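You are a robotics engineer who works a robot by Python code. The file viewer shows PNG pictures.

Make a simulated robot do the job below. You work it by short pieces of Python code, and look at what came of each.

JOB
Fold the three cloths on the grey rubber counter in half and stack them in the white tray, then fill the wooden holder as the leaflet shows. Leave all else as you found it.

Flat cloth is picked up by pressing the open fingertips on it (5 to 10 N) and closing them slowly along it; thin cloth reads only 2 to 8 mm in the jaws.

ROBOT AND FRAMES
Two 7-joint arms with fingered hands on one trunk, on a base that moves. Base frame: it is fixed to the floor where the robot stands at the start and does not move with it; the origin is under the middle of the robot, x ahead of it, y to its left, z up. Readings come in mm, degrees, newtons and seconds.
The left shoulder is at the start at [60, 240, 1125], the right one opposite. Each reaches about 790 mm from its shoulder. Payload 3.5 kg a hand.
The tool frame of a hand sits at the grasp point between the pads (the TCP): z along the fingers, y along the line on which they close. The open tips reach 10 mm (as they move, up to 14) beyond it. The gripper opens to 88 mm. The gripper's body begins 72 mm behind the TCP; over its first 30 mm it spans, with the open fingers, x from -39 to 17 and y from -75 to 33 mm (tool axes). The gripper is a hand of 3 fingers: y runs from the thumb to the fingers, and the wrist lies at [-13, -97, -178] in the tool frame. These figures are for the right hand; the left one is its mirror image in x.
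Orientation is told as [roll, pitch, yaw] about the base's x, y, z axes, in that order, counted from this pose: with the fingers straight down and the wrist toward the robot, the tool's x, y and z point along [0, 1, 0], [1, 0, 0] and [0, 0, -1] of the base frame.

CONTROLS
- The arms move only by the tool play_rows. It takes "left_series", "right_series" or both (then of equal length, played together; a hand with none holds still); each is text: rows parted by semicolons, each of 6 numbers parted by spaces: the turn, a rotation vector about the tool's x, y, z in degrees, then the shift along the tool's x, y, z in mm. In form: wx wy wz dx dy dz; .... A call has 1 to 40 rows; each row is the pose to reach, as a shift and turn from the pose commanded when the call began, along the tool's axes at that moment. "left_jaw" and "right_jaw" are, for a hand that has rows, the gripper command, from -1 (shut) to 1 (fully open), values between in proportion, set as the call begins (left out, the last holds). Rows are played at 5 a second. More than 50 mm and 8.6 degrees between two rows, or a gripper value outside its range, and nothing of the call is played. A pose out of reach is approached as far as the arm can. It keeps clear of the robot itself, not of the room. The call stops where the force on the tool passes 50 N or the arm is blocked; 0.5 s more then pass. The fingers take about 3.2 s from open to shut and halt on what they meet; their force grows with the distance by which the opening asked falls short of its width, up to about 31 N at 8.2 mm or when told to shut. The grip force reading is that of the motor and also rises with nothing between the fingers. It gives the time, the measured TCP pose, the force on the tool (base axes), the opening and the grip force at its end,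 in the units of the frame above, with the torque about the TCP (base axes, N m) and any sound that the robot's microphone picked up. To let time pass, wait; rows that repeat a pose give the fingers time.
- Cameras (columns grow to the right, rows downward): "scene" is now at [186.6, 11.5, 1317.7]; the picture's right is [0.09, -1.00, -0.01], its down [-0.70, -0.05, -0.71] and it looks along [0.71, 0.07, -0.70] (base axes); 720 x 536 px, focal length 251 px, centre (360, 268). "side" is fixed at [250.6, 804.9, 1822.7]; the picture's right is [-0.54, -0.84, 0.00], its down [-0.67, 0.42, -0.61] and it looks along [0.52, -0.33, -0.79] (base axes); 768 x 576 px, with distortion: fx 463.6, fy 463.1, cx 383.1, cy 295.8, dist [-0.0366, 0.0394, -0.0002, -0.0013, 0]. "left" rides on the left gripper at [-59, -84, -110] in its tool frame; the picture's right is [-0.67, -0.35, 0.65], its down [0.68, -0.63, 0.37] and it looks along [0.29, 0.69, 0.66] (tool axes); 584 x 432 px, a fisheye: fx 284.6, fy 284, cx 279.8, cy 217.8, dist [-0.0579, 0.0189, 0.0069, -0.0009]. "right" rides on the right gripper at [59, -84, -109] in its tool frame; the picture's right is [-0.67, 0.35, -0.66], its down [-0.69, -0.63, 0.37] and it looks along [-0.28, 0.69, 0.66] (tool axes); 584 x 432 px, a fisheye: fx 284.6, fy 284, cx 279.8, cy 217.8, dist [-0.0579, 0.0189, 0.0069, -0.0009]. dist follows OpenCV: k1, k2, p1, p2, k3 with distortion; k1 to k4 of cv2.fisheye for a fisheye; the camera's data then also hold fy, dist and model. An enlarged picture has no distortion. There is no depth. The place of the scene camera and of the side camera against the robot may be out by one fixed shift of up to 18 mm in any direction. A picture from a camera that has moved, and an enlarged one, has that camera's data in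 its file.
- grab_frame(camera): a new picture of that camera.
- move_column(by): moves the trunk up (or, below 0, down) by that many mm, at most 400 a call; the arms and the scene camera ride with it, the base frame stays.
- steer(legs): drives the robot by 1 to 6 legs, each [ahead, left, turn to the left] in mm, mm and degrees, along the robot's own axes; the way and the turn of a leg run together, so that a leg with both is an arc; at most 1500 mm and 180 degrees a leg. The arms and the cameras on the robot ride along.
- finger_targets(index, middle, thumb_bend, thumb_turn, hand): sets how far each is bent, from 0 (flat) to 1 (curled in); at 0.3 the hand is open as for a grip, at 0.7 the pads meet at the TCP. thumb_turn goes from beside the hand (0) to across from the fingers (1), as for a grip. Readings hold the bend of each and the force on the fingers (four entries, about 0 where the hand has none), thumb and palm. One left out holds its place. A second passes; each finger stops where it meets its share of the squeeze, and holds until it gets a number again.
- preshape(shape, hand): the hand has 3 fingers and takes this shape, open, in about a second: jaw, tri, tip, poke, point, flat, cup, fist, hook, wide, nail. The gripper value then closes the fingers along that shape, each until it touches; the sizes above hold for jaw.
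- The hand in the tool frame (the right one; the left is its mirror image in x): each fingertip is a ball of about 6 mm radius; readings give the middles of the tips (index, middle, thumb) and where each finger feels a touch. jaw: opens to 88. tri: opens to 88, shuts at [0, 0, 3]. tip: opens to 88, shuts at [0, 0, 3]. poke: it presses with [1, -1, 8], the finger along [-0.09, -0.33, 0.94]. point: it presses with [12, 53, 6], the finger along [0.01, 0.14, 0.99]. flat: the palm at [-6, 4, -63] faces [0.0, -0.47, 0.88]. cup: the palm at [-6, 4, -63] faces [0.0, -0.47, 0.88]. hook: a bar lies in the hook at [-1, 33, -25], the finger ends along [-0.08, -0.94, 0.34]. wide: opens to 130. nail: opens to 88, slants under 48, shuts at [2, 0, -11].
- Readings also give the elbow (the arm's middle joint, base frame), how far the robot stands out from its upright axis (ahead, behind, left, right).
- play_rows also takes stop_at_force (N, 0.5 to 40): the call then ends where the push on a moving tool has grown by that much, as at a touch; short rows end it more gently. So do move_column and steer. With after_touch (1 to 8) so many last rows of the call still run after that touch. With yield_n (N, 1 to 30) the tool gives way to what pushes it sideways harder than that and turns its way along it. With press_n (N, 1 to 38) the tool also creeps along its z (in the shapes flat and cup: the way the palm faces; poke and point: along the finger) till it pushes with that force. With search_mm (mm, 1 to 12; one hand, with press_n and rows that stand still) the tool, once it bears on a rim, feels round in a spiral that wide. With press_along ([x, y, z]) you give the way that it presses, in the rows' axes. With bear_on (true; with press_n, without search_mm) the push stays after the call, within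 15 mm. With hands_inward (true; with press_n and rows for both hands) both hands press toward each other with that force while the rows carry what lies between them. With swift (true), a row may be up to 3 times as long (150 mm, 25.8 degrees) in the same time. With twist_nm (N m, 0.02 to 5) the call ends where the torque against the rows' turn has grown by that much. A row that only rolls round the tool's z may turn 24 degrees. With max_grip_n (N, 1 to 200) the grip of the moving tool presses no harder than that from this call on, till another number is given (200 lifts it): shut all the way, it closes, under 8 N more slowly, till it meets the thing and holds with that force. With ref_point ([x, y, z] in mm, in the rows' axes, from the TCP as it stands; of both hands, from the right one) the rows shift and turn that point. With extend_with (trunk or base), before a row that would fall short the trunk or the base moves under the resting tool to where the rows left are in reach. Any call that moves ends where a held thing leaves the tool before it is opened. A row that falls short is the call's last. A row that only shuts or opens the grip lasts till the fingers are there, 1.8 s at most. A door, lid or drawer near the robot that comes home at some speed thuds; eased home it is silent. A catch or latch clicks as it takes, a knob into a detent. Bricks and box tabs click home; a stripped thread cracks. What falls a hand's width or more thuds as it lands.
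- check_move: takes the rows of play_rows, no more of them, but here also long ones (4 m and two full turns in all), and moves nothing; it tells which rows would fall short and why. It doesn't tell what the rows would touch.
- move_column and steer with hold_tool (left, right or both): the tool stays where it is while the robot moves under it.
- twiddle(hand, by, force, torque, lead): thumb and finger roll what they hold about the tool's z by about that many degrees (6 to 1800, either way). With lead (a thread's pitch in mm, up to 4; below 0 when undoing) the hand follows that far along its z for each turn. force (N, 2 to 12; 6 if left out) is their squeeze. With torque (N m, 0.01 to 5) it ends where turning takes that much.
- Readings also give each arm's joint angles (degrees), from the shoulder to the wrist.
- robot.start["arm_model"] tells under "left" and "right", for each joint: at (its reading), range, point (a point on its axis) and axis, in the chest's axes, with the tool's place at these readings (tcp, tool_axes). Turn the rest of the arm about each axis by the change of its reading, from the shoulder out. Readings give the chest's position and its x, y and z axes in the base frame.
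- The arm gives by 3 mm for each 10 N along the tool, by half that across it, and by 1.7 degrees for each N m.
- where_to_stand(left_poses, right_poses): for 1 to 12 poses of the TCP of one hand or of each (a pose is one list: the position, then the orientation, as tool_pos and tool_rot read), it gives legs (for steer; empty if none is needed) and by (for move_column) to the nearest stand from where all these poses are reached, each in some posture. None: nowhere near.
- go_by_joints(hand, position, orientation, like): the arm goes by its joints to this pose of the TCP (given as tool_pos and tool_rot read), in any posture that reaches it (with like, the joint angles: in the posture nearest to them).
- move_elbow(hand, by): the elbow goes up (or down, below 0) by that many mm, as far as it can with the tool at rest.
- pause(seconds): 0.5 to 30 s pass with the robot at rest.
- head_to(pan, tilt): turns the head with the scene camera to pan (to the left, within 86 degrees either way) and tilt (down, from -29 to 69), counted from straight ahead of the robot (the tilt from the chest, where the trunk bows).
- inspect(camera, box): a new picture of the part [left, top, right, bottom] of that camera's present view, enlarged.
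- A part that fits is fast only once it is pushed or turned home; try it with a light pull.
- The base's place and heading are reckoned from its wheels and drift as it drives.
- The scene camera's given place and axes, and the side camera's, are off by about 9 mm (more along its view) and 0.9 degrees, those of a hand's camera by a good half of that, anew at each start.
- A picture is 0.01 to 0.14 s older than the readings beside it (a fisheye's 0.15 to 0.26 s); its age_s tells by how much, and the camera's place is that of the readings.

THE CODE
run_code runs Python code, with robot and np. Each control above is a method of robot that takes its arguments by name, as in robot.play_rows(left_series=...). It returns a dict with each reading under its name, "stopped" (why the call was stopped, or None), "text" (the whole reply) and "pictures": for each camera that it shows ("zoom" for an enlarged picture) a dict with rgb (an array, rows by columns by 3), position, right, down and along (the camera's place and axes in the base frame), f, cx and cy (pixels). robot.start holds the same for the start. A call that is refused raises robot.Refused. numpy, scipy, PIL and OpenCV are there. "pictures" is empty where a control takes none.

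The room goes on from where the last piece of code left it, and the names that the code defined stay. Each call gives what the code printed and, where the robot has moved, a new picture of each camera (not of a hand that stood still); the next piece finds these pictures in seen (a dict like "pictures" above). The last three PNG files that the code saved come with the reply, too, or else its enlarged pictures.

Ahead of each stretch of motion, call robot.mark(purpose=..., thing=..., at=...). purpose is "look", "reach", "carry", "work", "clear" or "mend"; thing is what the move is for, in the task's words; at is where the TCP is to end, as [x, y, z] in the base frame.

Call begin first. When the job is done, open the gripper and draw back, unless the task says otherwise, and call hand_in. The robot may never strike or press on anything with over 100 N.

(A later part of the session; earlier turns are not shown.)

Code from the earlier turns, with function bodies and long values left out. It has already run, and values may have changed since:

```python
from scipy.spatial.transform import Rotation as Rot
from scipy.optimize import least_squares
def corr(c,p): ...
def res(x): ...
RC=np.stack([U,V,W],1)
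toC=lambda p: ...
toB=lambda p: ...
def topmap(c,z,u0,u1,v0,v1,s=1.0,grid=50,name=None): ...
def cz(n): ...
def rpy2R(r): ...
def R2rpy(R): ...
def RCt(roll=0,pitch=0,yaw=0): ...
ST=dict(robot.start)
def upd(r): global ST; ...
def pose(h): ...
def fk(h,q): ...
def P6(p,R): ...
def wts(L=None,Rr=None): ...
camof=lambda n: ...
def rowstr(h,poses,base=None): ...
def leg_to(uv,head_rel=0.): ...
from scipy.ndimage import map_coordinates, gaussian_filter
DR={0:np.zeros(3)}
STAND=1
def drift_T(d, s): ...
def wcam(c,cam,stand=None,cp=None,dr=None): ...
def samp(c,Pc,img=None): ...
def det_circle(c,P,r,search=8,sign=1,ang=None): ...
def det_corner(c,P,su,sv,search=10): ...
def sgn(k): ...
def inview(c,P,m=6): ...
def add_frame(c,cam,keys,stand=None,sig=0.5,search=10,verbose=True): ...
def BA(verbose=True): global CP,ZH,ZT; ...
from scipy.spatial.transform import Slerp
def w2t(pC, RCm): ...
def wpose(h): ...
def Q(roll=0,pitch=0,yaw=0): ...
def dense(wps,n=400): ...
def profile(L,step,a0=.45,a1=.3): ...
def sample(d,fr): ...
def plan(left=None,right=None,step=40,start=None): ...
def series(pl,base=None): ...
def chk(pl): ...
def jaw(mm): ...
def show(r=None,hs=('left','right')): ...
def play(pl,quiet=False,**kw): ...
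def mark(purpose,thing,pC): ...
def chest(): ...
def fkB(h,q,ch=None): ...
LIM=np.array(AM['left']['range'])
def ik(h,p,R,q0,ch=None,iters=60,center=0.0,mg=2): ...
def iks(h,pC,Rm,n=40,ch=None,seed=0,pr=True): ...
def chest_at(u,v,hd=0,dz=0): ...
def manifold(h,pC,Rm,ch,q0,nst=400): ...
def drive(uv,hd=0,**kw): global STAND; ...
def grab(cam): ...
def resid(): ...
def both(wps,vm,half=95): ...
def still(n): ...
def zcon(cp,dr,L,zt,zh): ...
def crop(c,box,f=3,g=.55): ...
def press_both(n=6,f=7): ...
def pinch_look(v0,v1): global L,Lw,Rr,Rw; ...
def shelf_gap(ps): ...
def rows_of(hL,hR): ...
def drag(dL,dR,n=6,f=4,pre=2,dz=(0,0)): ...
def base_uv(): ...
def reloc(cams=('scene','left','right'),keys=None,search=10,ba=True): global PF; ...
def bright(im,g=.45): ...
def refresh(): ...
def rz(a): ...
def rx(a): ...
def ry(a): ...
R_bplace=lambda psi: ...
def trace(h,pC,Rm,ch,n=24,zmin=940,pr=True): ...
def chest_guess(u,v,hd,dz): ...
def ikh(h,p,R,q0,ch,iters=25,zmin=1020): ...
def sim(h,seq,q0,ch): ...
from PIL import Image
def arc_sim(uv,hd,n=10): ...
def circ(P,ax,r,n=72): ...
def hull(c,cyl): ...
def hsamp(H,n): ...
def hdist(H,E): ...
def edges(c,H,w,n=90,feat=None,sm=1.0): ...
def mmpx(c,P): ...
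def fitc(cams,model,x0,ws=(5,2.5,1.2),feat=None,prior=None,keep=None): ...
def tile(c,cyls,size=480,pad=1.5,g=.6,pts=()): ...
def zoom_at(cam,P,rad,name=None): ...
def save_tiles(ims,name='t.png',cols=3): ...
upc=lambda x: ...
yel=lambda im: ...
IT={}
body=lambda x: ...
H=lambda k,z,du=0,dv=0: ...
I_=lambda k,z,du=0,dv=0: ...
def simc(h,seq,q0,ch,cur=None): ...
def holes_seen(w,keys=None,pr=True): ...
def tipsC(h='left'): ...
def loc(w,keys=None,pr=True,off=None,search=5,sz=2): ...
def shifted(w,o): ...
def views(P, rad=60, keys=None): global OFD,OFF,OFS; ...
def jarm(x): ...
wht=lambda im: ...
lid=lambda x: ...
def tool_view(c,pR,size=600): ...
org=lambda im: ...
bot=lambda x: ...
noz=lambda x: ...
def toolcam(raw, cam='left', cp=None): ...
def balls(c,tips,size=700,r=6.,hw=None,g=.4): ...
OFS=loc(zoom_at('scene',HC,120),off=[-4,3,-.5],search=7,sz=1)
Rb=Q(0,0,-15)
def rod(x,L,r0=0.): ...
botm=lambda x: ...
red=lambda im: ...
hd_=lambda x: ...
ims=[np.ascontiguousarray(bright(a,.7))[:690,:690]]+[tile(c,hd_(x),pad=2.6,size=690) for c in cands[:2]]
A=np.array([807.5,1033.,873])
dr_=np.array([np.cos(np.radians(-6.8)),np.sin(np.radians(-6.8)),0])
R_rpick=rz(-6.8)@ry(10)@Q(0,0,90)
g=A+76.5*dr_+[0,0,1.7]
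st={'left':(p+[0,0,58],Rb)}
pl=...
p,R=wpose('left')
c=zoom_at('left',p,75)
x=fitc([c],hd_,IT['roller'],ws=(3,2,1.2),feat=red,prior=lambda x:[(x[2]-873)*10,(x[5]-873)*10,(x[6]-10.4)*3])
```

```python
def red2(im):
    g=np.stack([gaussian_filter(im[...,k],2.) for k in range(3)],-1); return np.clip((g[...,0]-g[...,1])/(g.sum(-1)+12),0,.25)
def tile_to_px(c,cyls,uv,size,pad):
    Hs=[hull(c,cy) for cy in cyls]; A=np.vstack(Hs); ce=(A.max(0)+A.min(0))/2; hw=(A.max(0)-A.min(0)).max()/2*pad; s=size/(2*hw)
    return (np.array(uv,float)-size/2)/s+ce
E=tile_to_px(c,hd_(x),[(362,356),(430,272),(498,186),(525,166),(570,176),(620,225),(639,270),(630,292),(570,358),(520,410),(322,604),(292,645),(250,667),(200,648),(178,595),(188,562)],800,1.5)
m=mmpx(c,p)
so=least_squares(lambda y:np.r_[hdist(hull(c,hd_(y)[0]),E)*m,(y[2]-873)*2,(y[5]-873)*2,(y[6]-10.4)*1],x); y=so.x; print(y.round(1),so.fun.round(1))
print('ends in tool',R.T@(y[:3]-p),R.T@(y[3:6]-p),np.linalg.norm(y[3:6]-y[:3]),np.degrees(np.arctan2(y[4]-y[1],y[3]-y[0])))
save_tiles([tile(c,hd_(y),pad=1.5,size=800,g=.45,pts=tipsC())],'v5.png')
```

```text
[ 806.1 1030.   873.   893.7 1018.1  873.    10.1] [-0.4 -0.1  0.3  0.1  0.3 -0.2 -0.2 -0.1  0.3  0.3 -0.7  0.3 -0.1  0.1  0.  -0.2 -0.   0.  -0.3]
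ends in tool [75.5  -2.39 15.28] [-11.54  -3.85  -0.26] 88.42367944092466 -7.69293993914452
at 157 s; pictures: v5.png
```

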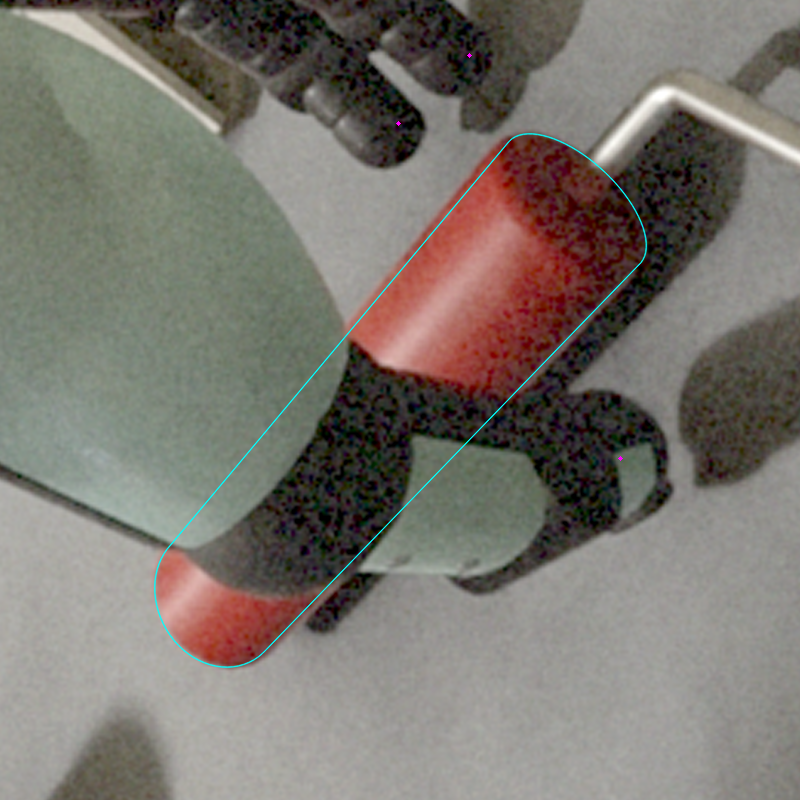

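```python
g2=p+R@np.array([2.3,-2.2,0])+[0,0,-1.3]
r=play({'left':[(g2,R_rpick)]},left_jaw=-1,max_grip_n=22)
if ST['left_grip_force']<18: r=upd(robot.play_rows(left_series=still(1),left_jaw=-1)); show(r,['left'])
print(ST['left_touch'])
```

```text
stopped: None ["left joints allow a turn about the tool's z of: [130.0, 0.0]"]
left C [ 879.4 1022.2  874.1] rpy [10.1  0.3 83.4] F [ 1.2 -0.4  0.4] w 30.0 g 0.0 elb [ 614.  955. 1110.] q [53.5, 48.2, -28.5, 31.6, 62.4, -116.5, 132.5]
    tips [[-5.6, 21.1, 2.6], [9.0, 21.8, 3.1], [0.5, -21.5, 2.6]] ff [0.0, 0.1, 0.0, 0.0, 0.0, 0.0]
base [182.7 715.9] -27.9 chest [ 180.  715. 1211.] t 158.1
stopped: None ["left joints allow a turn about the tool's z of: [130.0, 0.0]"]
left C [ 879.6 1021.9  874. ] rpy [10.1  0.3 83.4] F [ 1.2 -0.6  0.4] w 17.8 g 22.0 elb [ 614.  955. 1110.] q [53.6, 48.2, -28.5, 31.5, 62.4, -116.4, 132.5]
    tips [[-5.2, 14.1, 3.3], [9.4, 14.4, 3.5], [0.7, -17.2, 3.5]] ff [3.3, 1.9, 0.0, 0.0, 4.9, 0.1]
base [182.7 715.9] -27.9 chest [ 180.  715. 1211.] t 158.8
[[-4.8, 10.3, 3.2], [8.9, 10.1, 3.6], [0.6, -11.8, 3.2]]
at 159 s; pictures: scene, left, side
```

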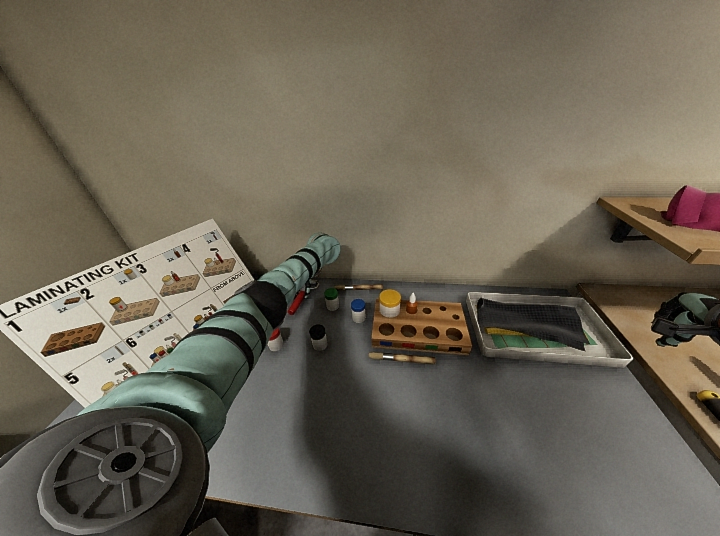

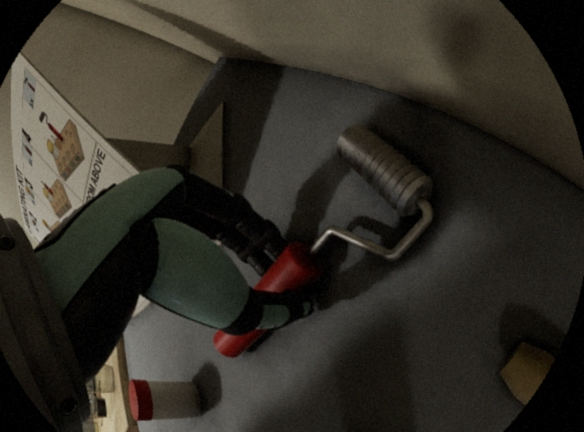

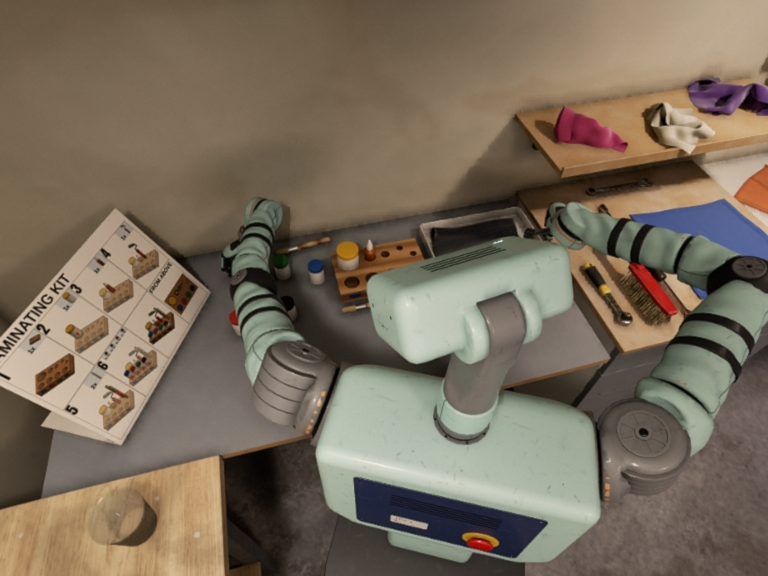

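```python
ch=chest()
def fkC(q,h='left'):
    p,R,pts,axs=fkB(h,q,ch); Rd,t=drift_T(DR[STAND],STAND); return toC(Rd@p+t),RC.T@Rd@R,toC(pts@Rd.T+t)
PTS={'end':[73,0,14],'headL':[-84,26,-12],'headR':[-84,-35,-12],'cam':[-59,-84,-110],'back':[0,40,-60]}
def jsim(qa,qb,n=12,pts=PTS):
    for s in np.linspace(0,1,n+1):
        q=np.array(qa)+(np.array(qb)-qa)*s; p,R,J=fkC(q)
        print('%.2f'%s,'tcp',p.round(0),' '.join(k+str((p+R@np.array(v)).round(0).astype(int).tolist()) for k,v in pts.items()),'wr',J[5].round(0),'el',J[3].round(0))
Rrp=rz(-10)@ry(-80)@Q(0,0,90)
qa=simc('left',[('up',(875,1020,930),R_rpick),('up',(830,990,1010),R_rpick)],ST['left_joint angles'],ch)
for P in ([800,640,1030],[770,640,1050]):
    qb,e,a,pts=ikh('left',*w2t(np.array(P,float),Rrp),[56,28,-60,80,30,-142,-123],ch,iters=80); print(qb.round(0),e,a)
    jsim(qa,qb)
```

```text
up         err 0 mg 31 [  52.   52.  -22.   44.   70. -133.  141.] elb [ 612.  978. 1117.] minz 1113
up         err 0 mg 4 [  70.   76.  -71.   72.  120. -138.  168.] elb [ 607. 1037. 1229.] minz 1113
[  48.   22.  -46.   87.   19. -144. -136.] 3.8131724593878115e-13 6.038256496041208e-14
0.00 tcp [ 830.  990. 1010.] end[756, 999, 1009] headL[917, 1006, 1007] headR[910, 945, 1007] cam[897, 897, 1108] back[845, 1028, 1069] wr [ 837.  892. 1187.] el [ 596. 1043. 1229.]
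0.08 tcp [828. 969. 998.] end[767, 1007, 1015] headL[910, 947, 974] headR[878, 895, 974] cam[867, 845, 1074] back[871, 990, 1052] wr [ 829.  855. 1166.] el [ 604. 1028. 1212.]
0.17 tcp [827. 951. 990.] end[793, 1007, 1025] headL[885, 903, 943] headR[835, 868, 950] cam[827, 811, 1047] back[885, 945, 1032] wr [ 819.  820. 1145.] el [ 610. 1012. 1195.]
0.25 tcp [828. 933. 987.] end[828, 990, 1035] headL[851, 878, 922] headR[795, 863, 939] cam[787, 795, 1029] back[888, 899, 1010] wr [ 805.  787. 1126.] el [ 613.  995. 1176.]
0.33 tcp [834. 913. 989.] end[865, 955, 1043] headL[820, 869, 913] headR[767, 870, 944] cam[754, 790, 1022] back[880, 858, 990] wr [ 788.  756. 1109.] el [ 614.  979. 1158.]
0.42 tcp [842. 888. 995.] end[895, 904, 1044] headL[798, 871, 919] headR[756, 879, 962] cam[732, 790, 1026] back[864, 823, 973] wr [ 769.  726. 1093.] el [ 614.  963. 1139.]
0.50 tcp [ 849.  857. 1002.] end[913, 844, 1038] headL[789, 873, 938] headR[761, 880, 992] cam[722, 785, 1039] back[846, 797, 962] wr [ 749.  698. 1079.] el [ 611.  947. 1120.]
0.58 tcp [ 854.  819. 1010.] end[916, 782, 1025] headL[792, 867, 968] headR[776, 864, 1027] cam[720, 772, 1058] back[827, 776, 959] wr [ 726.  673. 1068.] el [ 605.  931. 1102.]
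0.67 tcp [ 854.  778. 1017.] end[906, 726, 1008] headL[800, 848, 1004] headR[793, 830, 1062] cam[720, 745, 1078] back[810, 760, 963] wr [ 703.  649. 1059.] el [ 598.  916. 1084.]
0.75 tcp [ 848.  737. 1023.] end[886, 683, 989] headL[809, 815, 1041] headR[805, 780, 1092] cam[719, 708, 1096] back[794, 744, 975] wr [ 679.  628. 1053.] el [ 589.  900. 1066.]
0.83 tcp [ 836.  698. 1026.] end[860, 654, 971] headL[814, 769, 1075] headR[810, 721, 1112] cam[714, 664, 1107] back[779, 728, 993] wr [ 655.  608. 1049.] el [ 578.  885. 1050.]
0.92 tcp [ 820.  665. 1029.] end[831, 640, 959] headL[814, 717, 1100] headR[807, 660, 1119] cam[703, 618, 1111] back[764, 710, 1016] wr [ 632.  591. 1048.] el [ 566.  870. 1034.]
1.00 tcp [ 800.  640. 1030.] end[801, 640, 956] headL[807, 665, 1115] headR[797, 605, 1115] cam[689, 574, 1107] back[749, 690, 1040] wr [ 609.  575. 1048.] el [ 551.  856. 1020.]
[  44.   17.  -40.   94.   11. -147. -143.] 2.5421149729252077e-13 3.9997608463086186e-14
0.00 tcp [ 830.  990. 1010.] end[756, 999, 1009] headL[917, 1006, 1007] headR[910, 945, 1007] cam[897, 897, 1108] back[845, 1028, 1069] wr [ 837.  892. 1187.] el [ 596. 1043. 1229.]
0.08 tcp [827. 965. 996.] end[767, 1005, 1014] headL[909, 941, 971] headR[875, 891, 972] cam[864, 841, 1072] back[871, 985, 1050] wr [ 827.  851. 1164.] el [ 604. 1027. 1210.]
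0.17 tcp [825. 944. 987.] end[795, 1001, 1023] headL[881, 893, 940] headR[829, 861, 947] cam[820, 804, 1043] back[884, 935, 1028] wr [ 813.  812. 1142.] el [ 610. 1010. 1190.]
0.25 tcp [827. 922. 984.] end[831, 978, 1033] headL[845, 866, 918] headR[787, 855, 936] cam[777, 786, 1024] back[884, 884, 1006] wr [ 796.  776. 1121.] el [ 613.  993. 1170.]
0.33 tcp [831. 898. 986.] end[866, 936, 1040] headL[812, 857, 910] headR[760, 861, 941] cam[742, 781, 1018] back[872, 839, 985] wr [ 775.  743. 1104.] el [ 613.  976. 1149.]
0.42 tcp [837. 869. 993.] end[893, 878, 1041] headL[791, 857, 918] headR[750, 868, 962] cam[720, 780, 1024] back[853, 802, 970] wr [ 752.  712. 1089.] el [ 611.  959. 1127.]
0.50 tcp [ 841.  833. 1001.] end[904, 813, 1036] headL[783, 856, 939] headR[756, 865, 993] cam[709, 774, 1039] back[832, 775, 961] wr [ 727.  684. 1077.] el [ 606.  943. 1106.]
0.58 tcp [ 842.  793. 1012.] end[900, 750, 1025] headL[784, 848, 972] headR[768, 845, 1031] cam[704, 758, 1060] back[810, 754, 960] wr [ 701.  658. 1068.] el [ 599.  926. 1086.]
0.67 tcp [ 837.  752. 1022.] end[884, 696, 1011] headL[789, 827, 1011] headR[780, 808, 1068] cam[701, 730, 1083] back[791, 739, 968] wr [ 675.  636. 1063.] el [ 589.  910. 1066.]
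0.75 tcp [ 825.  713. 1031.] end[859, 657, 996] headL[793, 793, 1051] headR[787, 759, 1101] cam[695, 693, 1104] back[772, 726, 984] wr [ 649.  617. 1060.] el [ 577.  895. 1047.]
0.83 tcp [ 810.  680. 1039.] end[831, 635, 984] headL[792, 752, 1088] headR[785, 703, 1125] cam[685, 652, 1119] back[755, 713, 1006] wr [ 624.  600. 1060.] el [ 563.  879. 1029.]
0.92 tcp [ 791.  655. 1045.] end[801, 630, 976] headL[786, 707, 1117] headR[778, 650, 1136] cam[673, 611, 1127] back[737, 701, 1033] wr [ 600.  586. 1063.] el [ 547.  864. 1013.]
1.00 tcp [ 770.  640. 1050.] end[771, 640, 976] headL[777, 665, 1135] headR[767, 605, 1135] cam[659, 574, 1127] back[719, 690, 1060] wr [ 579.  575. 1068.] el [529. 850. 998.]
at 159 s; pictures: none, as the robot has not moved
```

```python
Rl=rz(-50)@R_rpick
qa=simc('left',[('up',(876,1020,925),R_rpick),('up',(850,990,1010),rz(-22)@R_rpick),('up',(800,930,1065),Rl)],ST['left_joint angles'],ch)
PRE=np.array([800,640,1075.])
qb,e,a,pts=ikh('left',*w2t(PRE,Rrp),[58,30,-64,84,34,-142,-121],ch,iters=40); print(qb.round(0),e,a)
jsim(qa,qb)
simc('left',[('h',H('rol',985),Rrp),('in',H('rol',944),Rrp),('back',H('rol',955,-48,8),Rrp),('up',H('rol',1040,-75,25),Rrp)],qb,ch)
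```

```text
up         err 0 mg 32 [  52.   52.  -23.   42.   69. -131.  140.] elb [ 612.  975. 1117.] minz 1113
up         err 0 mg 18 [  47.   68.  -30.   77.   95. -143.  144.] elb [ 593. 1049. 1156.] minz 1112
up         err 0 mg 24 [  53.   84.  -41.  104.  101. -129.  131.] elb [ 573. 1089. 1224.] minz 1174
[  52.   24.  -44.   91.   26. -152. -136.] 1.2710574864626038e-13 1.881571918199545e-14
0.00 tcp [ 800.  930. 1065.] end[759, 992, 1064] headL[868, 873, 1062] headR[817, 840, 1062] cam[772, 819, 1163] back[839, 943, 1124] wr [ 729.  862. 1242.] el [ 562. 1095. 1224.]
0.08 tcp [ 805.  923. 1055.] end[788, 993, 1072] headL[849, 850, 1030] headR[790, 835, 1032] cam[750, 807, 1133] back[851, 909, 1108] wr [ 731.  840. 1224.] el [ 574. 1080. 1205.]
0.17 tcp [ 811.  916. 1049.] end[819, 981, 1083] headL[827, 842, 1002] headR[767, 845, 1011] cam[729, 805, 1108] back[855, 876, 1089] wr [ 731.  818. 1207.] el [ 583. 1063. 1186.]
0.25 tcp [ 819.  906. 1047.] end[850, 955, 1094] headL[807, 846, 983] headR[752, 863, 1002] cam[713, 810, 1093] back[853, 846, 1070] wr [ 728.  795. 1190.] el [ 590. 1046. 1167.]
0.33 tcp [ 829.  892. 1050.] end[877, 916, 1102] headL[794, 858, 976] headR[748, 882, 1008] cam[704, 816, 1088] back[846, 822, 1051] wr [ 724.  771. 1174.] el [ 596. 1027. 1149.]
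0.42 tcp [ 838.  872. 1056.] end[895, 869, 1103] headL[788, 870, 982] headR[753, 894, 1026] cam[702, 818, 1093] back[836, 803, 1035] wr [ 717.  746. 1160.] el [ 599. 1007. 1132.]
0.50 tcp [ 845.  846. 1063.] end[904, 817, 1097] headL[790, 877, 1001] headR[766, 892, 1055] cam[704, 812, 1105] back[824, 789, 1024] wr [ 708.  722. 1146.] el [ 600.  986. 1115.]
0.58 tcp [ 849.  815. 1070.] end[903, 766, 1084] headL[796, 873, 1029] headR[781, 874, 1088] cam[709, 795, 1122] back[813, 777, 1020] wr [ 697.  697. 1133.] el [ 599.  965. 1099.]
0.67 tcp [ 849.  779. 1075.] end[893, 721, 1066] headL[804, 855, 1063] headR[796, 839, 1121] cam[713, 765, 1139] back[801, 766, 1023] wr [ 683.  672. 1122.] el [ 596.  943. 1084.]
0.75 tcp [ 844.  742. 1079.] end[877, 685, 1044] headL[812, 823, 1097] headR[806, 789, 1148] cam[714, 724, 1154] back[790, 753, 1032] wr [ 667.  647. 1112.] el [ 591.  921. 1071.]
0.83 tcp [ 834.  705. 1079.] end[855, 660, 1024] headL[816, 777, 1127] headR[810, 729, 1164] cam[711, 676, 1162] back[778, 737, 1047] wr [ 650.  622. 1104.] el [ 584.  898. 1058.]
0.92 tcp [ 819.  670. 1078.] end[829, 645, 1008] headL[814, 723, 1149] headR[807, 666, 1168] cam[702, 624, 1161] back[764, 716, 1065] wr [ 630.  599. 1098.] el [ 575.  876. 1047.]
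1.00 tcp [ 800.  640. 1075.] end[801, 640, 1001] headL[807, 665, 1160] headR[797, 605, 1160] cam[689, 574, 1152] back[749, 690, 1085] wr [ 609.  575. 1093.] el [ 565.  854. 1037.]
h          err 0 mg 19 [  51.   22.  -53.   75.   19. -134. -132.] elb [ 569.  842. 1031.] minz 1031
in         err 0 mg 32 [  51.   20.  -56.   67.   17. -129. -129.] elb [ 561.  834. 1024.] minz 1024
back       err 0 mg 23 [  43.   20.  -52.   81.   15. -141. -128.] elb [539. 855. 995.] minz 995
up         err 0 mg 15 [  39.   19.  -40.  100.   10. -149. -143.] elb [526. 865. 982.] minz 982
at 159 s; pictures: none, as the robot has not moved
```

```python
p,R=wpose('left'); rol_pick=zoom_at('left',p,110)
mark('carry','red roller',H('rol',944))
pl=plan(left=[(np.array([877,1021,915.]),R_rpick),(np.array([852,992,1005.]),rz(-22)@R_rpick),(np.array([800,930,1065.]),Rl)],step=42)
if 'every row' in chk(pl)['text']: play(pl)
p,R=wpose('left'); c=zoom_at('left',p,110)
Image.fromarray(np.hstack([bright(rol_pick['rgb'],.5),bright(c['rgb'],.5)])).save('v6.png')
```

```text
CHECK 10 rows: every row is in reach
stopped: None ["left joints allow a turn about the tool's z of: [140.0, -20.0]"]
left C [ 800.   930.  1064.4] rpy [10.  -0.2 33.2] F [-0.4 -0.4 -1. ] w 14.9 g 21.9 elb [ 573. 1087. 1191.] q [44.7, 78.7, -28.2, 104.7, 102.5, -140.0, 134.3]
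    tips [[-3.1, 13.8, 2.9], [9.5, 14.1, 3.3], [0.9, -14.3, 1.9]] ff [13.5, 7.8, 0.0, 0.0, 21.0, 0.0]
base [182.7 715.9] -27.9 chest [ 180.  715. 1211.] t 161.9
at 162 s; pictures: scene, left, side, v6.png
```

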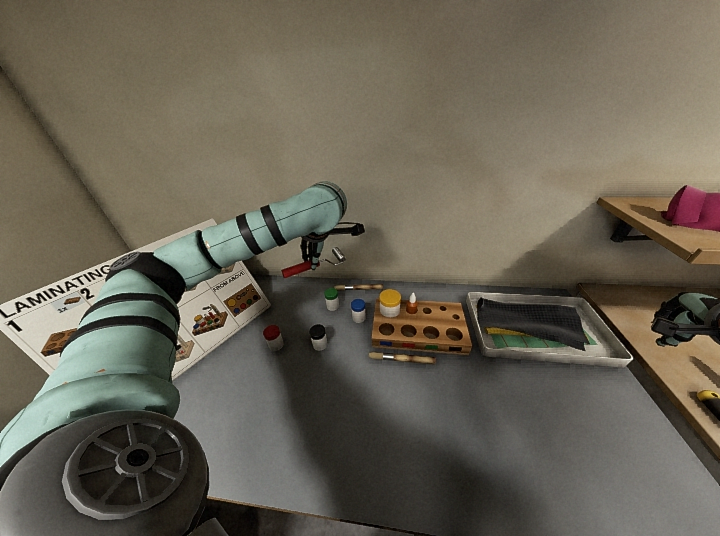

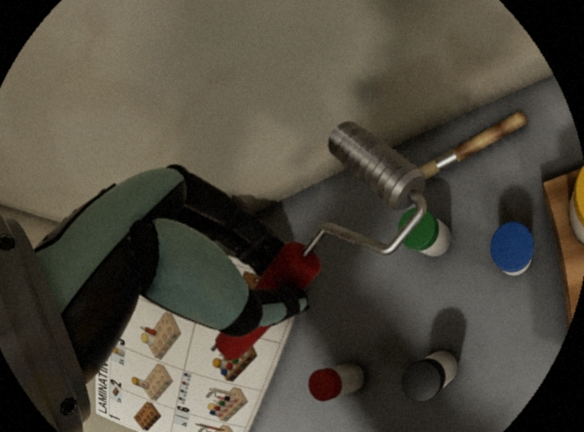

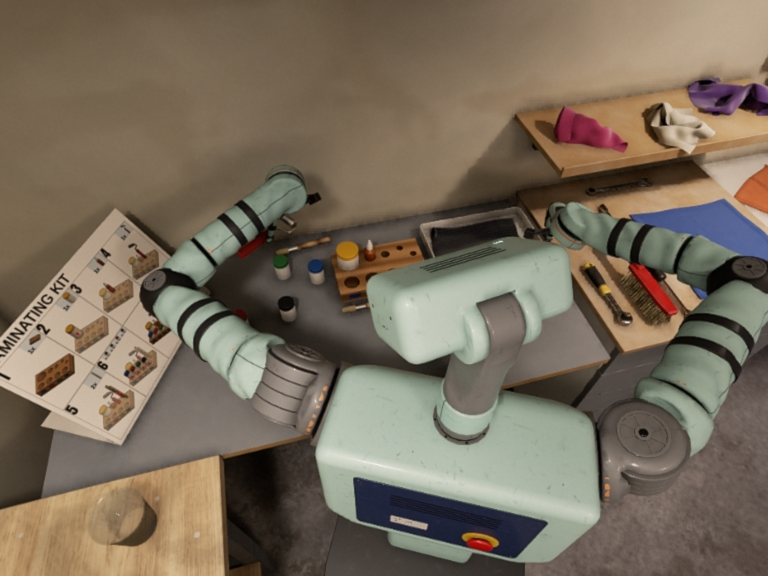

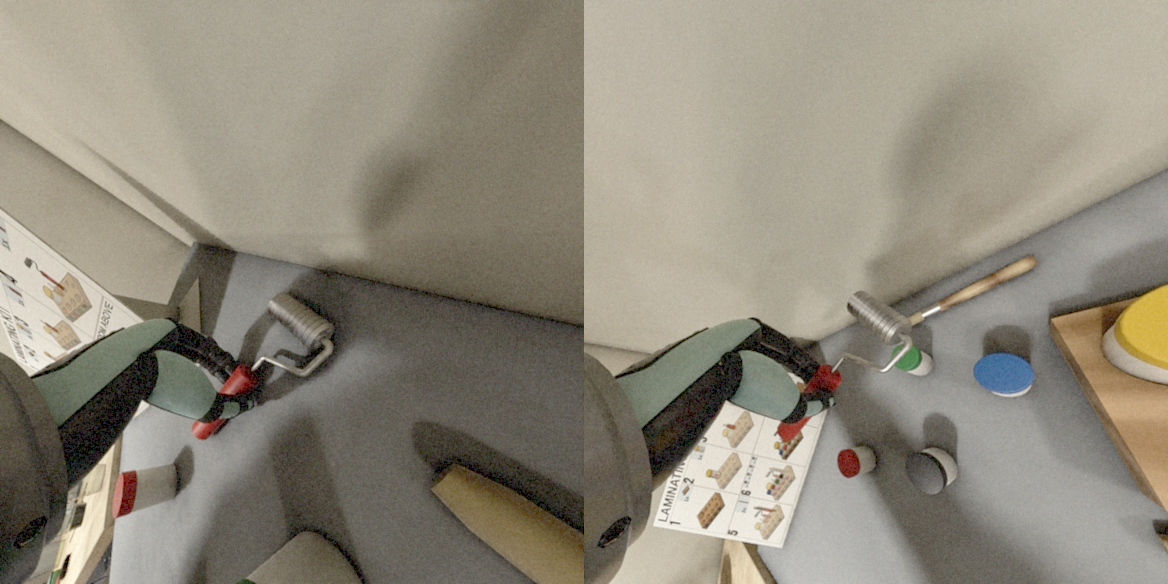

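```python
ch=chest()
def jmin(qa,qb,pts=PTS,n=40):
    A=[]
    for s in np.linspace(0,1,n+1):
        q=np.array(qa)+(np.array(qb)-qa)*s; p,R,J=fkC(q); A.append([p+R@np.array(v) for v in list(pts.values())+[[0,0,0]]]+[J[5],J[3]])
    A=np.array(A); 
    for i,k in enumerate(list(pts)+['tcp','wrist','elbow']): j=A[:,i,2].argmin(); print(k,'lowest',A[j,i].round(0),'max u',A[:,i,0].max().round(0))
    return A
qb,e,a,pts=ikh('left',*w2t(PRE,Rrp),[60,30,-66,84,38,-146,-119],ch,iters=25); print(qb.round(0),e,a,fkC(qb)[2][3])
A=jmin(np.array(ST['left_joint angles']),qb)
def goj(P,Rm,like):
    p,R=w2t(np.array(P,float),Rm); r=upd(robot.go_by_joints(hand='left',position=[float(x) for x in p],orientation=[float(x) for x in R2rpy(R)],like=[float(x) for x in like])); show(r,['left']); return r
if A[:,:5,2].min()>960 and A[:,:,0].max()<930: r=goj(PRE,Rrp,qb)
```

```text
[  53.   25.  -47.   91.   33. -156. -130.] 4.2537719614005497e-13 5.833388750277437e-14 [ 571.92  856.52 1046.35]
end lowest [ 801.  640. 1001.] max u 898.0
headL lowest [781. 867. 973.] max u 865.0
headR lowest [ 740.  873. 1001.] max u 814.0
cam lowest [ 698.  821. 1088.] max u 768.0
back lowest [ 803.  787. 1016.] max u 849.0
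tcp lowest [ 812.  911. 1044.] max u 842.0
wrist lowest [ 609.  575. 1093.] max u 729.0
elbow lowest [ 572.  857. 1046.] max u 594.0
Traceback (most recent call last):
  File "code132", line 13, in <module>
    if A[:,:5,2].min()>960 and A[:,:,0].max()<930: r=goj(PRE,Rrp,qb)
                                                     ~~~^^^^^^^^^^^^
  File "code132", line 12, in goj
    p,R=w2t(np.array(P,float),Rm); r=upd(robot.go_by_joints(hand='left',position=[float(x) for x in p],orientation=[float(x) for x in R2rpy(R)],like=[float(x) for x in like])); show(r,['left']); return r
                                         ~~~~~~~~~~~~~~~~~~^^^^^^^^^^^^^^^^^^^^^^^^^^^^^^^^^^^^^^^^^^^^^^^^^^^^^^^^^^^^^^^^^^^^^^^^^^^^^^^^^^^^^^^^^^^^^^^^^^^^^^^^^^^^^^^^^^^
Refused: it found no way there; nothing moved
at 162 s; pictures: scene, side
```

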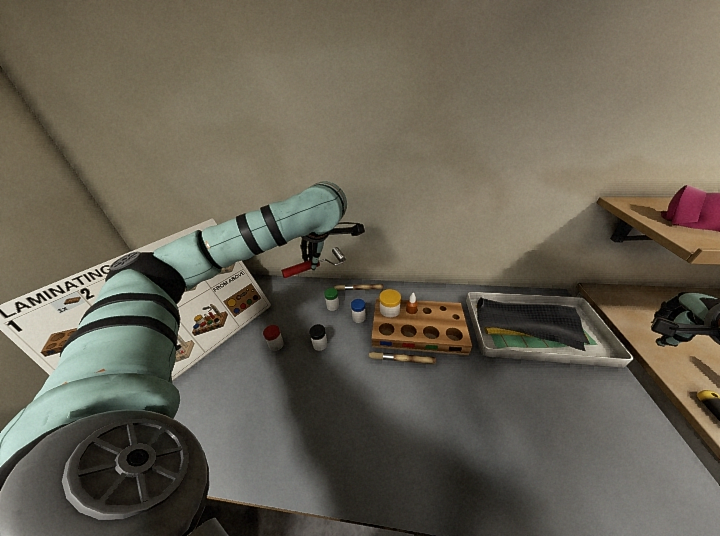

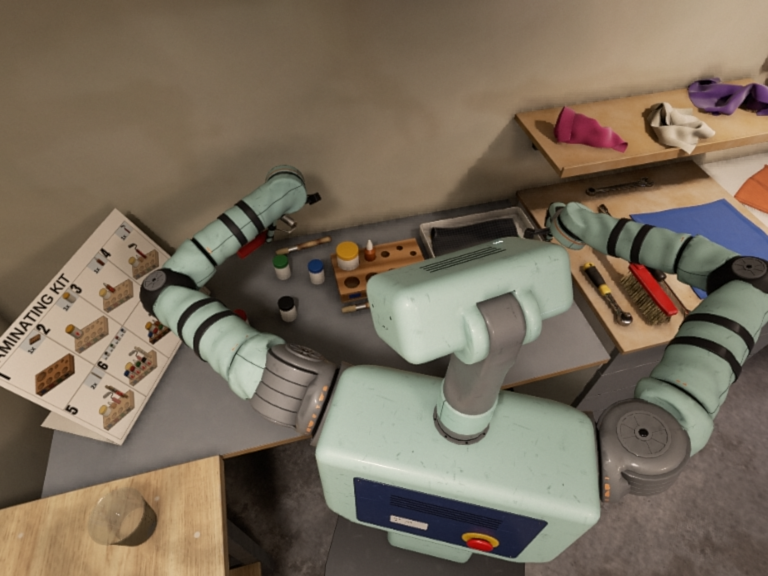

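```python
qa=np.array(ST['left_joint angles'])
def jpath(qa,qb,n=30):
    out=[]
    p0,R0=wpose('left'); pa,Ra,_=fkC(qa)
    for s in np.linspace(0,1,n+1)[1:]:
        p,R,_=fkC(np.array(qa)+(np.array(qb)-qa)*s); out.append((p,R))
    return out
for P,Rm in ((PRE,Rrp),(H('rol',985),Rrp),(H('rol',944),Rrp),(H('rol',985),rz(-25)@ry(-80)@Q(0,0,90))):
    chk({'left':[(np.array(P,float),Rm)]})
print(); chk({'left':jpath(qa,qb)})
```

```text
CHECK 1 rows: every row is in reach
CHECK 1 rows: left hand would fall short: row 1 (row 1: the arm would meet the robot's body; short by 14.0 mm and 4.0 degrees; another posture of the arm reaches the last pose; with extend_with the robot looks for a place from which the rows are in reach)
CHECK 1 rows: left hand would fall short: row 1 (row 1: the arm would meet the robot's body; short by 23.0 mm and 7.0 degrees; another posture of the arm reaches the last pose; with extend_with the robot looks for a place from which the rows are in reach)
CHECK 1 rows: every row is in reach

CHECK 30 rows: left hand would fall short: row 20, 21, 22, 23, 24, 25, 26, 27, 28, 29, 30 (row 20: the arm would meet the robot's body; short by 2.0 mm and 50.0 degrees; another posture of the arm reaches the last pose; with extend_with the robot looks for a place from which the rows are in reach)
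at 162 s; pictures: scene, side
```

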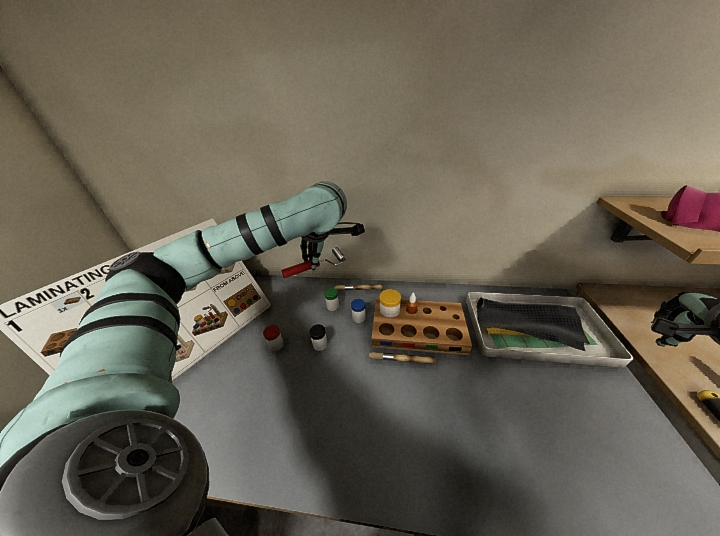

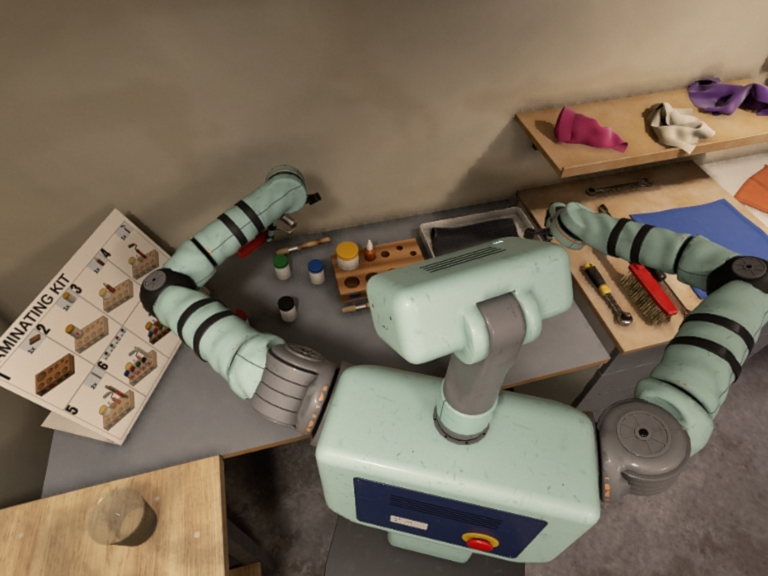

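```python
def fams(P,Rm,n=60,ch=None):
    p,R=w2t(np.array(P,float),Rm); res=[]
    for i in range(n):
        rng=np.random.default_rng(i); q,e,a,pts=ik('left',p,R,rng.uniform(LIM[:,0],LIM[:,1])*.95,ch or chest(),iters=50,mg=1)
        if e<1 and a<.5: res.append((q,fkC(q)[2][3]))
    res.sort(key=lambda r:(np.sign(r[0][5]),r[0][2])); last=None
    for q,el in res:
        if last is None or abs(q-last).max()>14: print('   ',q.round(0),'elbow',el.round(0)); last=q
    return res
for nm,P,Rm in (('pre',PRE,Rrp),('in -10',H('rol',944),Rrp),('in -25',H('rol',944),rz(-25)@ry(-80)@Q(0,0,90))):
    print(nm); fams(P,Rm)
```

```text
pre
    [  90.   37. -100.   92.  101. -163.  -76.] elbow [ 623.  831. 1224.]
    [  55.   27.  -50.   91.   41. -161. -123.] elbow [ 579.  859. 1056.]
    [  49.   20.  -40.   91.   15. -145. -145.] elbow [ 552.  848. 1023.]
    [  45.   14.  -31.   91.   -3. -133. -160.] elbow [524. 833. 999.]
    [  41.    7.  -24.   91.  -18. -122. -171.] elbow [499. 817. 983.]
    [  37.   -8.   -8.   90.  -46. -100.  171.] elbow [439. 772. 969.]
    [ 37. -22.   6.  90. -67. -81. 162.] elbow [393. 728. 980.]
    [ 118.   20. -141.   91. -150.  112.   18.] elbow [ 561.  733. 1329.]
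    [  91.   37. -101.   92.  138.  161.  -40.] elbow [ 622.  829. 1228.]
    [ 56.  28. -51.  91.  79. 163. -86.] elbow [ 582.  860. 1061.]
    [ 45.  15. -33.  91.  79. 135. -78.] elbow [ 530.  837. 1003.]
    [ 38.  -1. -15.  90.  75. 110. -72.] elbow [466. 793. 972.]
    [ 37. -11.  -5.  90.  72.  96. -69.] elbow [429. 762. 970.]
in -10
    [  73.   26.  -96.   68.   63. -136.  -99.] elbow [ 597.  813. 1115.]
    [  62.   25.  -77.   68.   44. -137. -111.] elbow [ 582.  833. 1071.]
    [  54.   22.  -62.   67.   24. -132. -124.] elbow [ 560.  840. 1036.]
    [  48.   18.  -51.   67.    9. -126. -134.] elbow [ 540.  839. 1012.]
    [  40.    8.  -30.   67.  -21. -110. -152.] elbow [494. 822. 978.]
    [  97.   11. -145.   67. -151.  106.   22.] elbow [ 568.  717. 1201.]
    [ 68.  26. -88.  68. 132. 137. -27.] elbow [ 592.  823. 1096.]
    [ 60.  25. -74.  68. 118. 136. -36.] elbow [ 577.  836. 1062.]
    [ 41.  10. -34.  67.  89. 113. -44.] elbow [502. 827. 983.]
    [ 36.  -3. -12.  66.  76.  94. -42.] elbow [450. 793. 964.]
in -25
    [  76.   35. -105.   82.   50. -122. -104.] elbow [ 615.  849. 1142.]
    [  55.   34.  -72.   82.   22. -119. -128.] elbow [ 584.  892. 1058.]
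    [  32.   14.  -30.   80.  -27.  -91. -167.] elbow [483. 874. 958.]
    [ 26. -12.   3.  80. -67. -58. 170.] elbow [392. 791. 942.]
    [ 66.  36. -90.  82. 134. 122. -18.] elbow [ 606.  873. 1105.]
    [ 54.  34. -72.  82. 121. 119. -28.] elbow [ 584.  892. 1057.]
    [ 46.  30. -58.  81. 112. 112. -34.] elbow [ 556.  897. 1019.]
    [ 36.  21. -40.  81. 103. 100. -40.] elbow [512. 888. 977.]
    [ 28.   7. -20.  80.  94.  82. -42.] elbow [453. 854. 945.]
    [ 27. -22.  16.  80.  74.  46. -38.] elbow [369. 754. 956.]
at 162 s; pictures: none, as the robot has not moved
```

```python
p,R=wpose('left')
cl_=zoom_at('left',p+R@np.array([15,0,5]),62); cs_=shifted(zoom_at('scene',p,90),OFS); cd_=zoom_at('side',p,90)
def rolm(x): # in tool frame: foot (x,y,z), top (y,z) at x=foot-88.4
    A=p+R@np.array(x[:3]); B=p+R@np.array([x[0]-87,x[3],x[4]]); return [(A,B,10.4)]
def red3(im):
    g=np.stack([gaussian_filter(im[...,k],1.2) for k in range(3)],-1); return np.clip((g[...,0]-g[...,1])/(g.sum(-1)+12),0,.25)
x0=[72.5,0,16,0,1]
save_tiles([tile(c,rolm(x0),pad=1.5,size=600,g=.5,pts=tipsC()) for c in (cl_,cs_,cd_)],'v7.png'); print(ST['left_touch'])
```

```text
[[-2.8, 10.9, 3.4], [8.2, 11.2, 3.8], [0.6, -11.8, 3.3]]
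at 162 s; pictures: v7.png
```

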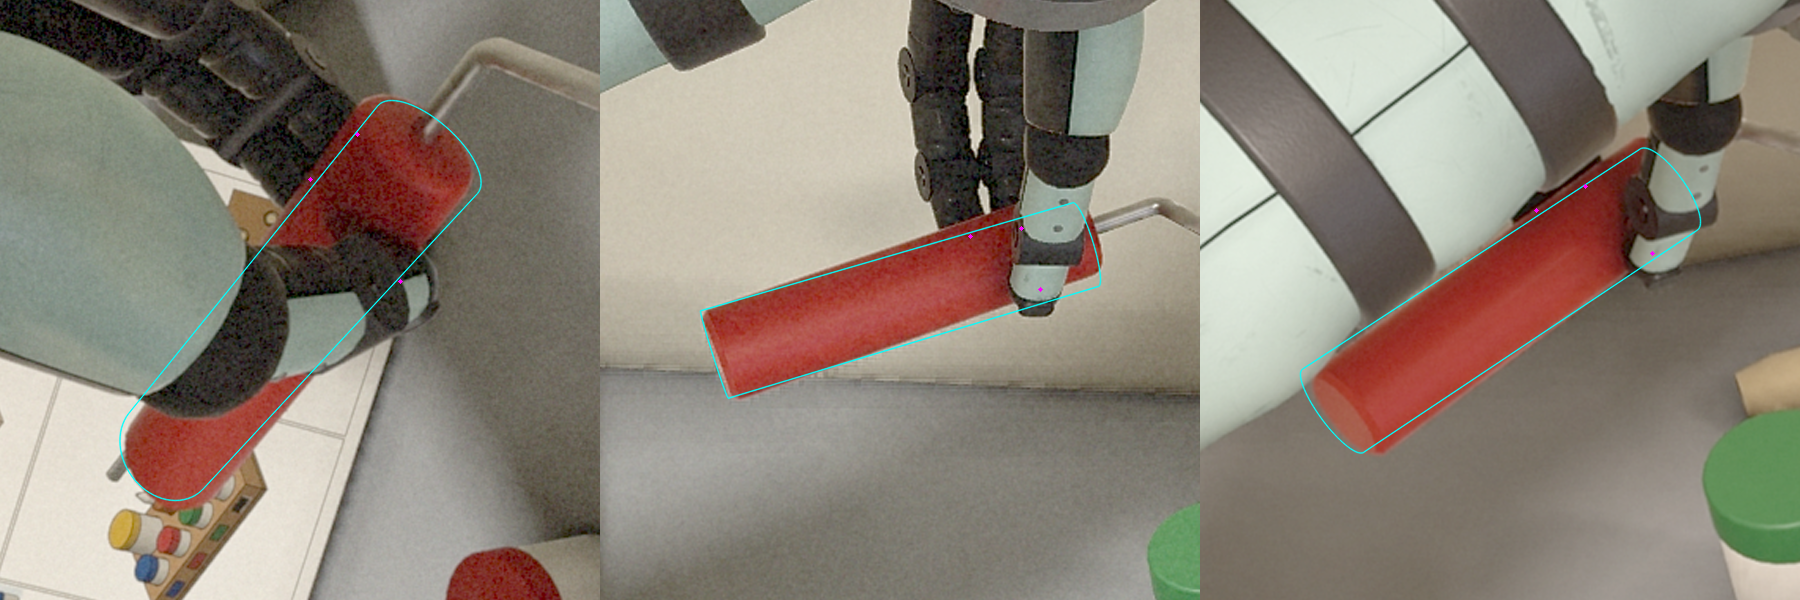

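```python
show(None,['left'])
def fitc_off(cams,model,x0,ws,feat,prior=None,free=(1,2)):
    # as fitc, but the fixed cameras may each be shifted a little (they are calibrated at the holder, not here)
    n=len(x0); x=np.r_[x0,np.zeros(3*len(free))]
    def cam(j,x): return shifted(cams[j],x[n+3*free.index(j):n+3*free.index(j)+3]) if j in free else cams[j]
    for w in ws:
        Es=[]
        for j in range(len(cams)):
            c=cam(j,x)
            for i,cy in enumerate(model(x[:n])):
                m=mmpx(c,cy[0]); Es.append((j,i,edges(c,hull(c,cy),max(w/m,2.),feat=feat[i] if isinstance(feat,list) else feat),m))
        def f(x):
            M=model(x[:n]); r=[hdist(hull(cam(j,x),M[i]),E)*m for j,i,E,m in Es if len(E)]+[x[n:]*.15]
            if prior: r.append(np.atleast_1d(prior(x[:n])))
            return np.concatenate(r)
        x=least_squares(f,x,loss='cauchy',f_scale=.3).x
    print('fit',x.round(1)); return x[:n],[cam(j,x) for j in range(len(cams))]
xr,cc=fitc_off([cl_,cs_,cd_],rolm,[72,-1,17,0,-1],(2.5,2,1.2,1),red3)
ax_t=np.array([87,xr[1]-xr[3],xr[2]-xr[4]]); ax_t/=np.linalg.norm(ax_t); print(ax_t, np.degrees(np.arctan2(ax_t[2],ax_t[0])),np.degrees(np.arctan2(ax_t[1],ax_t[0])))
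save_tiles([tile(c,rolm(xr),pad=1.5,size=600,g=.5,pts=tipsC()) for c in cc],'v7.png')
```

```text
left C [ 800.   930.  1064.4] rpy [10.  -0.2 33.2] F [-0.4 -0.4 -1. ] w 14.9 g 21.9 elb [ 573. 1087. 1191.] q [44.7, 78.7, -28.2, 104.7, 102.5, -140.0, 134.3]
    tips [[-3.1, 13.8, 2.9], [9.5, 14.1, 3.3], [0.9, -14.3, 1.9]] ff [13.5, 7.8, 0.0, 0.0, 21.0, 0.0]
base [182.7 715.9] -27.9 chest [ 180.  715. 1211.] t 161.9
fit [71.  -2.7 15.9 -2.5 -4.9 -2.7  0.4  1.9  0.3  1.7 -0.1]
[ 0.97 -0.    0.23] 13.4548986855233 -0.1385453993942436
at 162 s; pictures: v7.png
```

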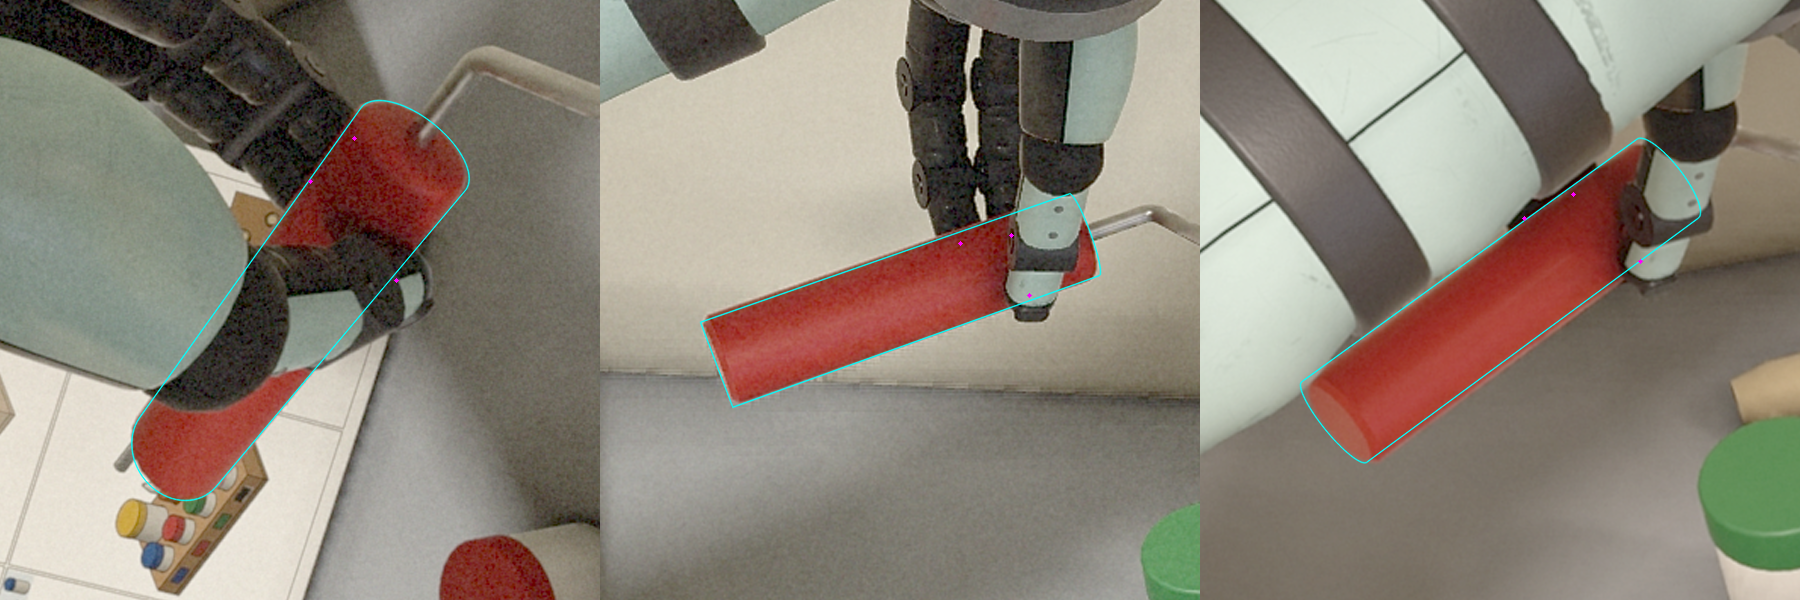

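```python
Rp=lambda psi,t=13.5: rz(psi)@ry(t-90)@Q(0,0,90)
FOOT=np.array([72.5,-1,17.5])
def tcp_for(foot,Rm,f=None): return np.array(foot,float)-Rm@(FOOT if f is None else f)
def ik_fix(P,Rm,q0,j,val):
    p,R=w2t(np.array(P,float),Rm)
    def f(q):
        pp,RR,_,_=fkB('left',q,ch); return np.r_[(pp-p),Rot.from_matrix(R@RR.T).as_rotvec()*300,(q[j]-val)*3]
    so=least_squares(f,q0); return so.x,np.abs(so.fun).max()
def okc(pl):
    r=robot.check_move(**series(pl)); t=r['text']; return 'ok' if 'every row' in t else t.split('\n')[0][10:190]
for psi in (-15,-20,-25,-30,-35,-42):
    Rm=Rp(psi); t_in=tcp_for(H('rol',870),Rm); hov=tcp_for(H('rol',908),Rm); bk=t_in-Rm[:,2]*45
    s=''
    for P in (hov,t_in,bk):
        q,e=ik_fix(P,Rm,[30,-10,0,80,-60,-70,168],6,168); s+=' %s el%s'%(q.round(0).astype(int).tolist(),fkC(q)[2][3].round(0).astype(int).tolist())
    print(psi,s)
    pl=plan(left=[(np.array([805,760,1075.]),Slerp([0,1],Rot.from_matrix([wpose('left')[1],Rm]))(.65).as_matrix()),(hov+[-6,3,65],Rm),(hov,Rm)],step=42)
    print('   hover',okc(pl),'| in',okc({'left':pl['left']+[(t_in,Rm)]}),'| back',okc({'left':pl['left']+[(t_in,Rm),(bk,Rm)]}))
```

```text
-15  [33, -17, 7, 80, -66, -72, 168] el[400, 753, 965] [36, -28, 27, 76, -90, -54, 169] el[371, 717, 984] [24, -26, 9, 86, -78, -64, 168] el[343, 747, 957]
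   hover ok | in would fall short: row 17 (row 17: the arm would meet the robot's body; short by 32.0 mm and 0.0 degrees; another posture of the arm reaches the last pose; with extend_with the robo | back would fall short: row 17, 18 (row 17: the arm would meet the robot's body; short by 32.0 mm and 0.0 degrees; another posture of the arm reaches the last pose; with extend_with the 
-20  [30, -7, -5, 84, -50, -78, 168] el[422, 797, 949] [29, -17, 9, 78, -70, -62, 168] el[388, 764, 955] [20, -11, -6, 90, -56, -74, 168] el[374, 807, 931]
   hover ok | in ok | back ok
-25  [28, 1, -12, 88, -39, -80, 168] el[439, 831, 944] [26, -6, -4, 82, -53, -68, 168] el[411, 811, 939] [19, -2, -13, 94, -45, -77, 168] el[394, 847, 924]
   hover ok | in ok | back ok
-30  [28, 8, -16, 91, -31, -80, 168] el[454, 861, 943] [25, 2, -12, 85, -43, -69, 168] el[428, 847, 935] [18, 6, -17, 97, -37, -77, 168] el[411, 881, 923]
   hover ok | in ok | back ok
-35  [27, 14, -20, 94, -25, -78, 168] el[467, 889, 947] [24, 9, -17, 88, -35, -69, 168] el[443, 877, 936] [18, 13, -20, 100, -30, -76, 168] el[426, 912, 927]
   hover ok | in ok | back ok
-42  [27, 22, -24, 97, -18, -74, 168] el[485, 925, 957] [24, 17, -22, 91, -27, -66, 168] el[463, 914, 943] [18, 22, -23, 103, -23, -71, 168] el[446, 951, 938]
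   hover ok | in ok | back ok
at 162 s; pictures: scene, side
```

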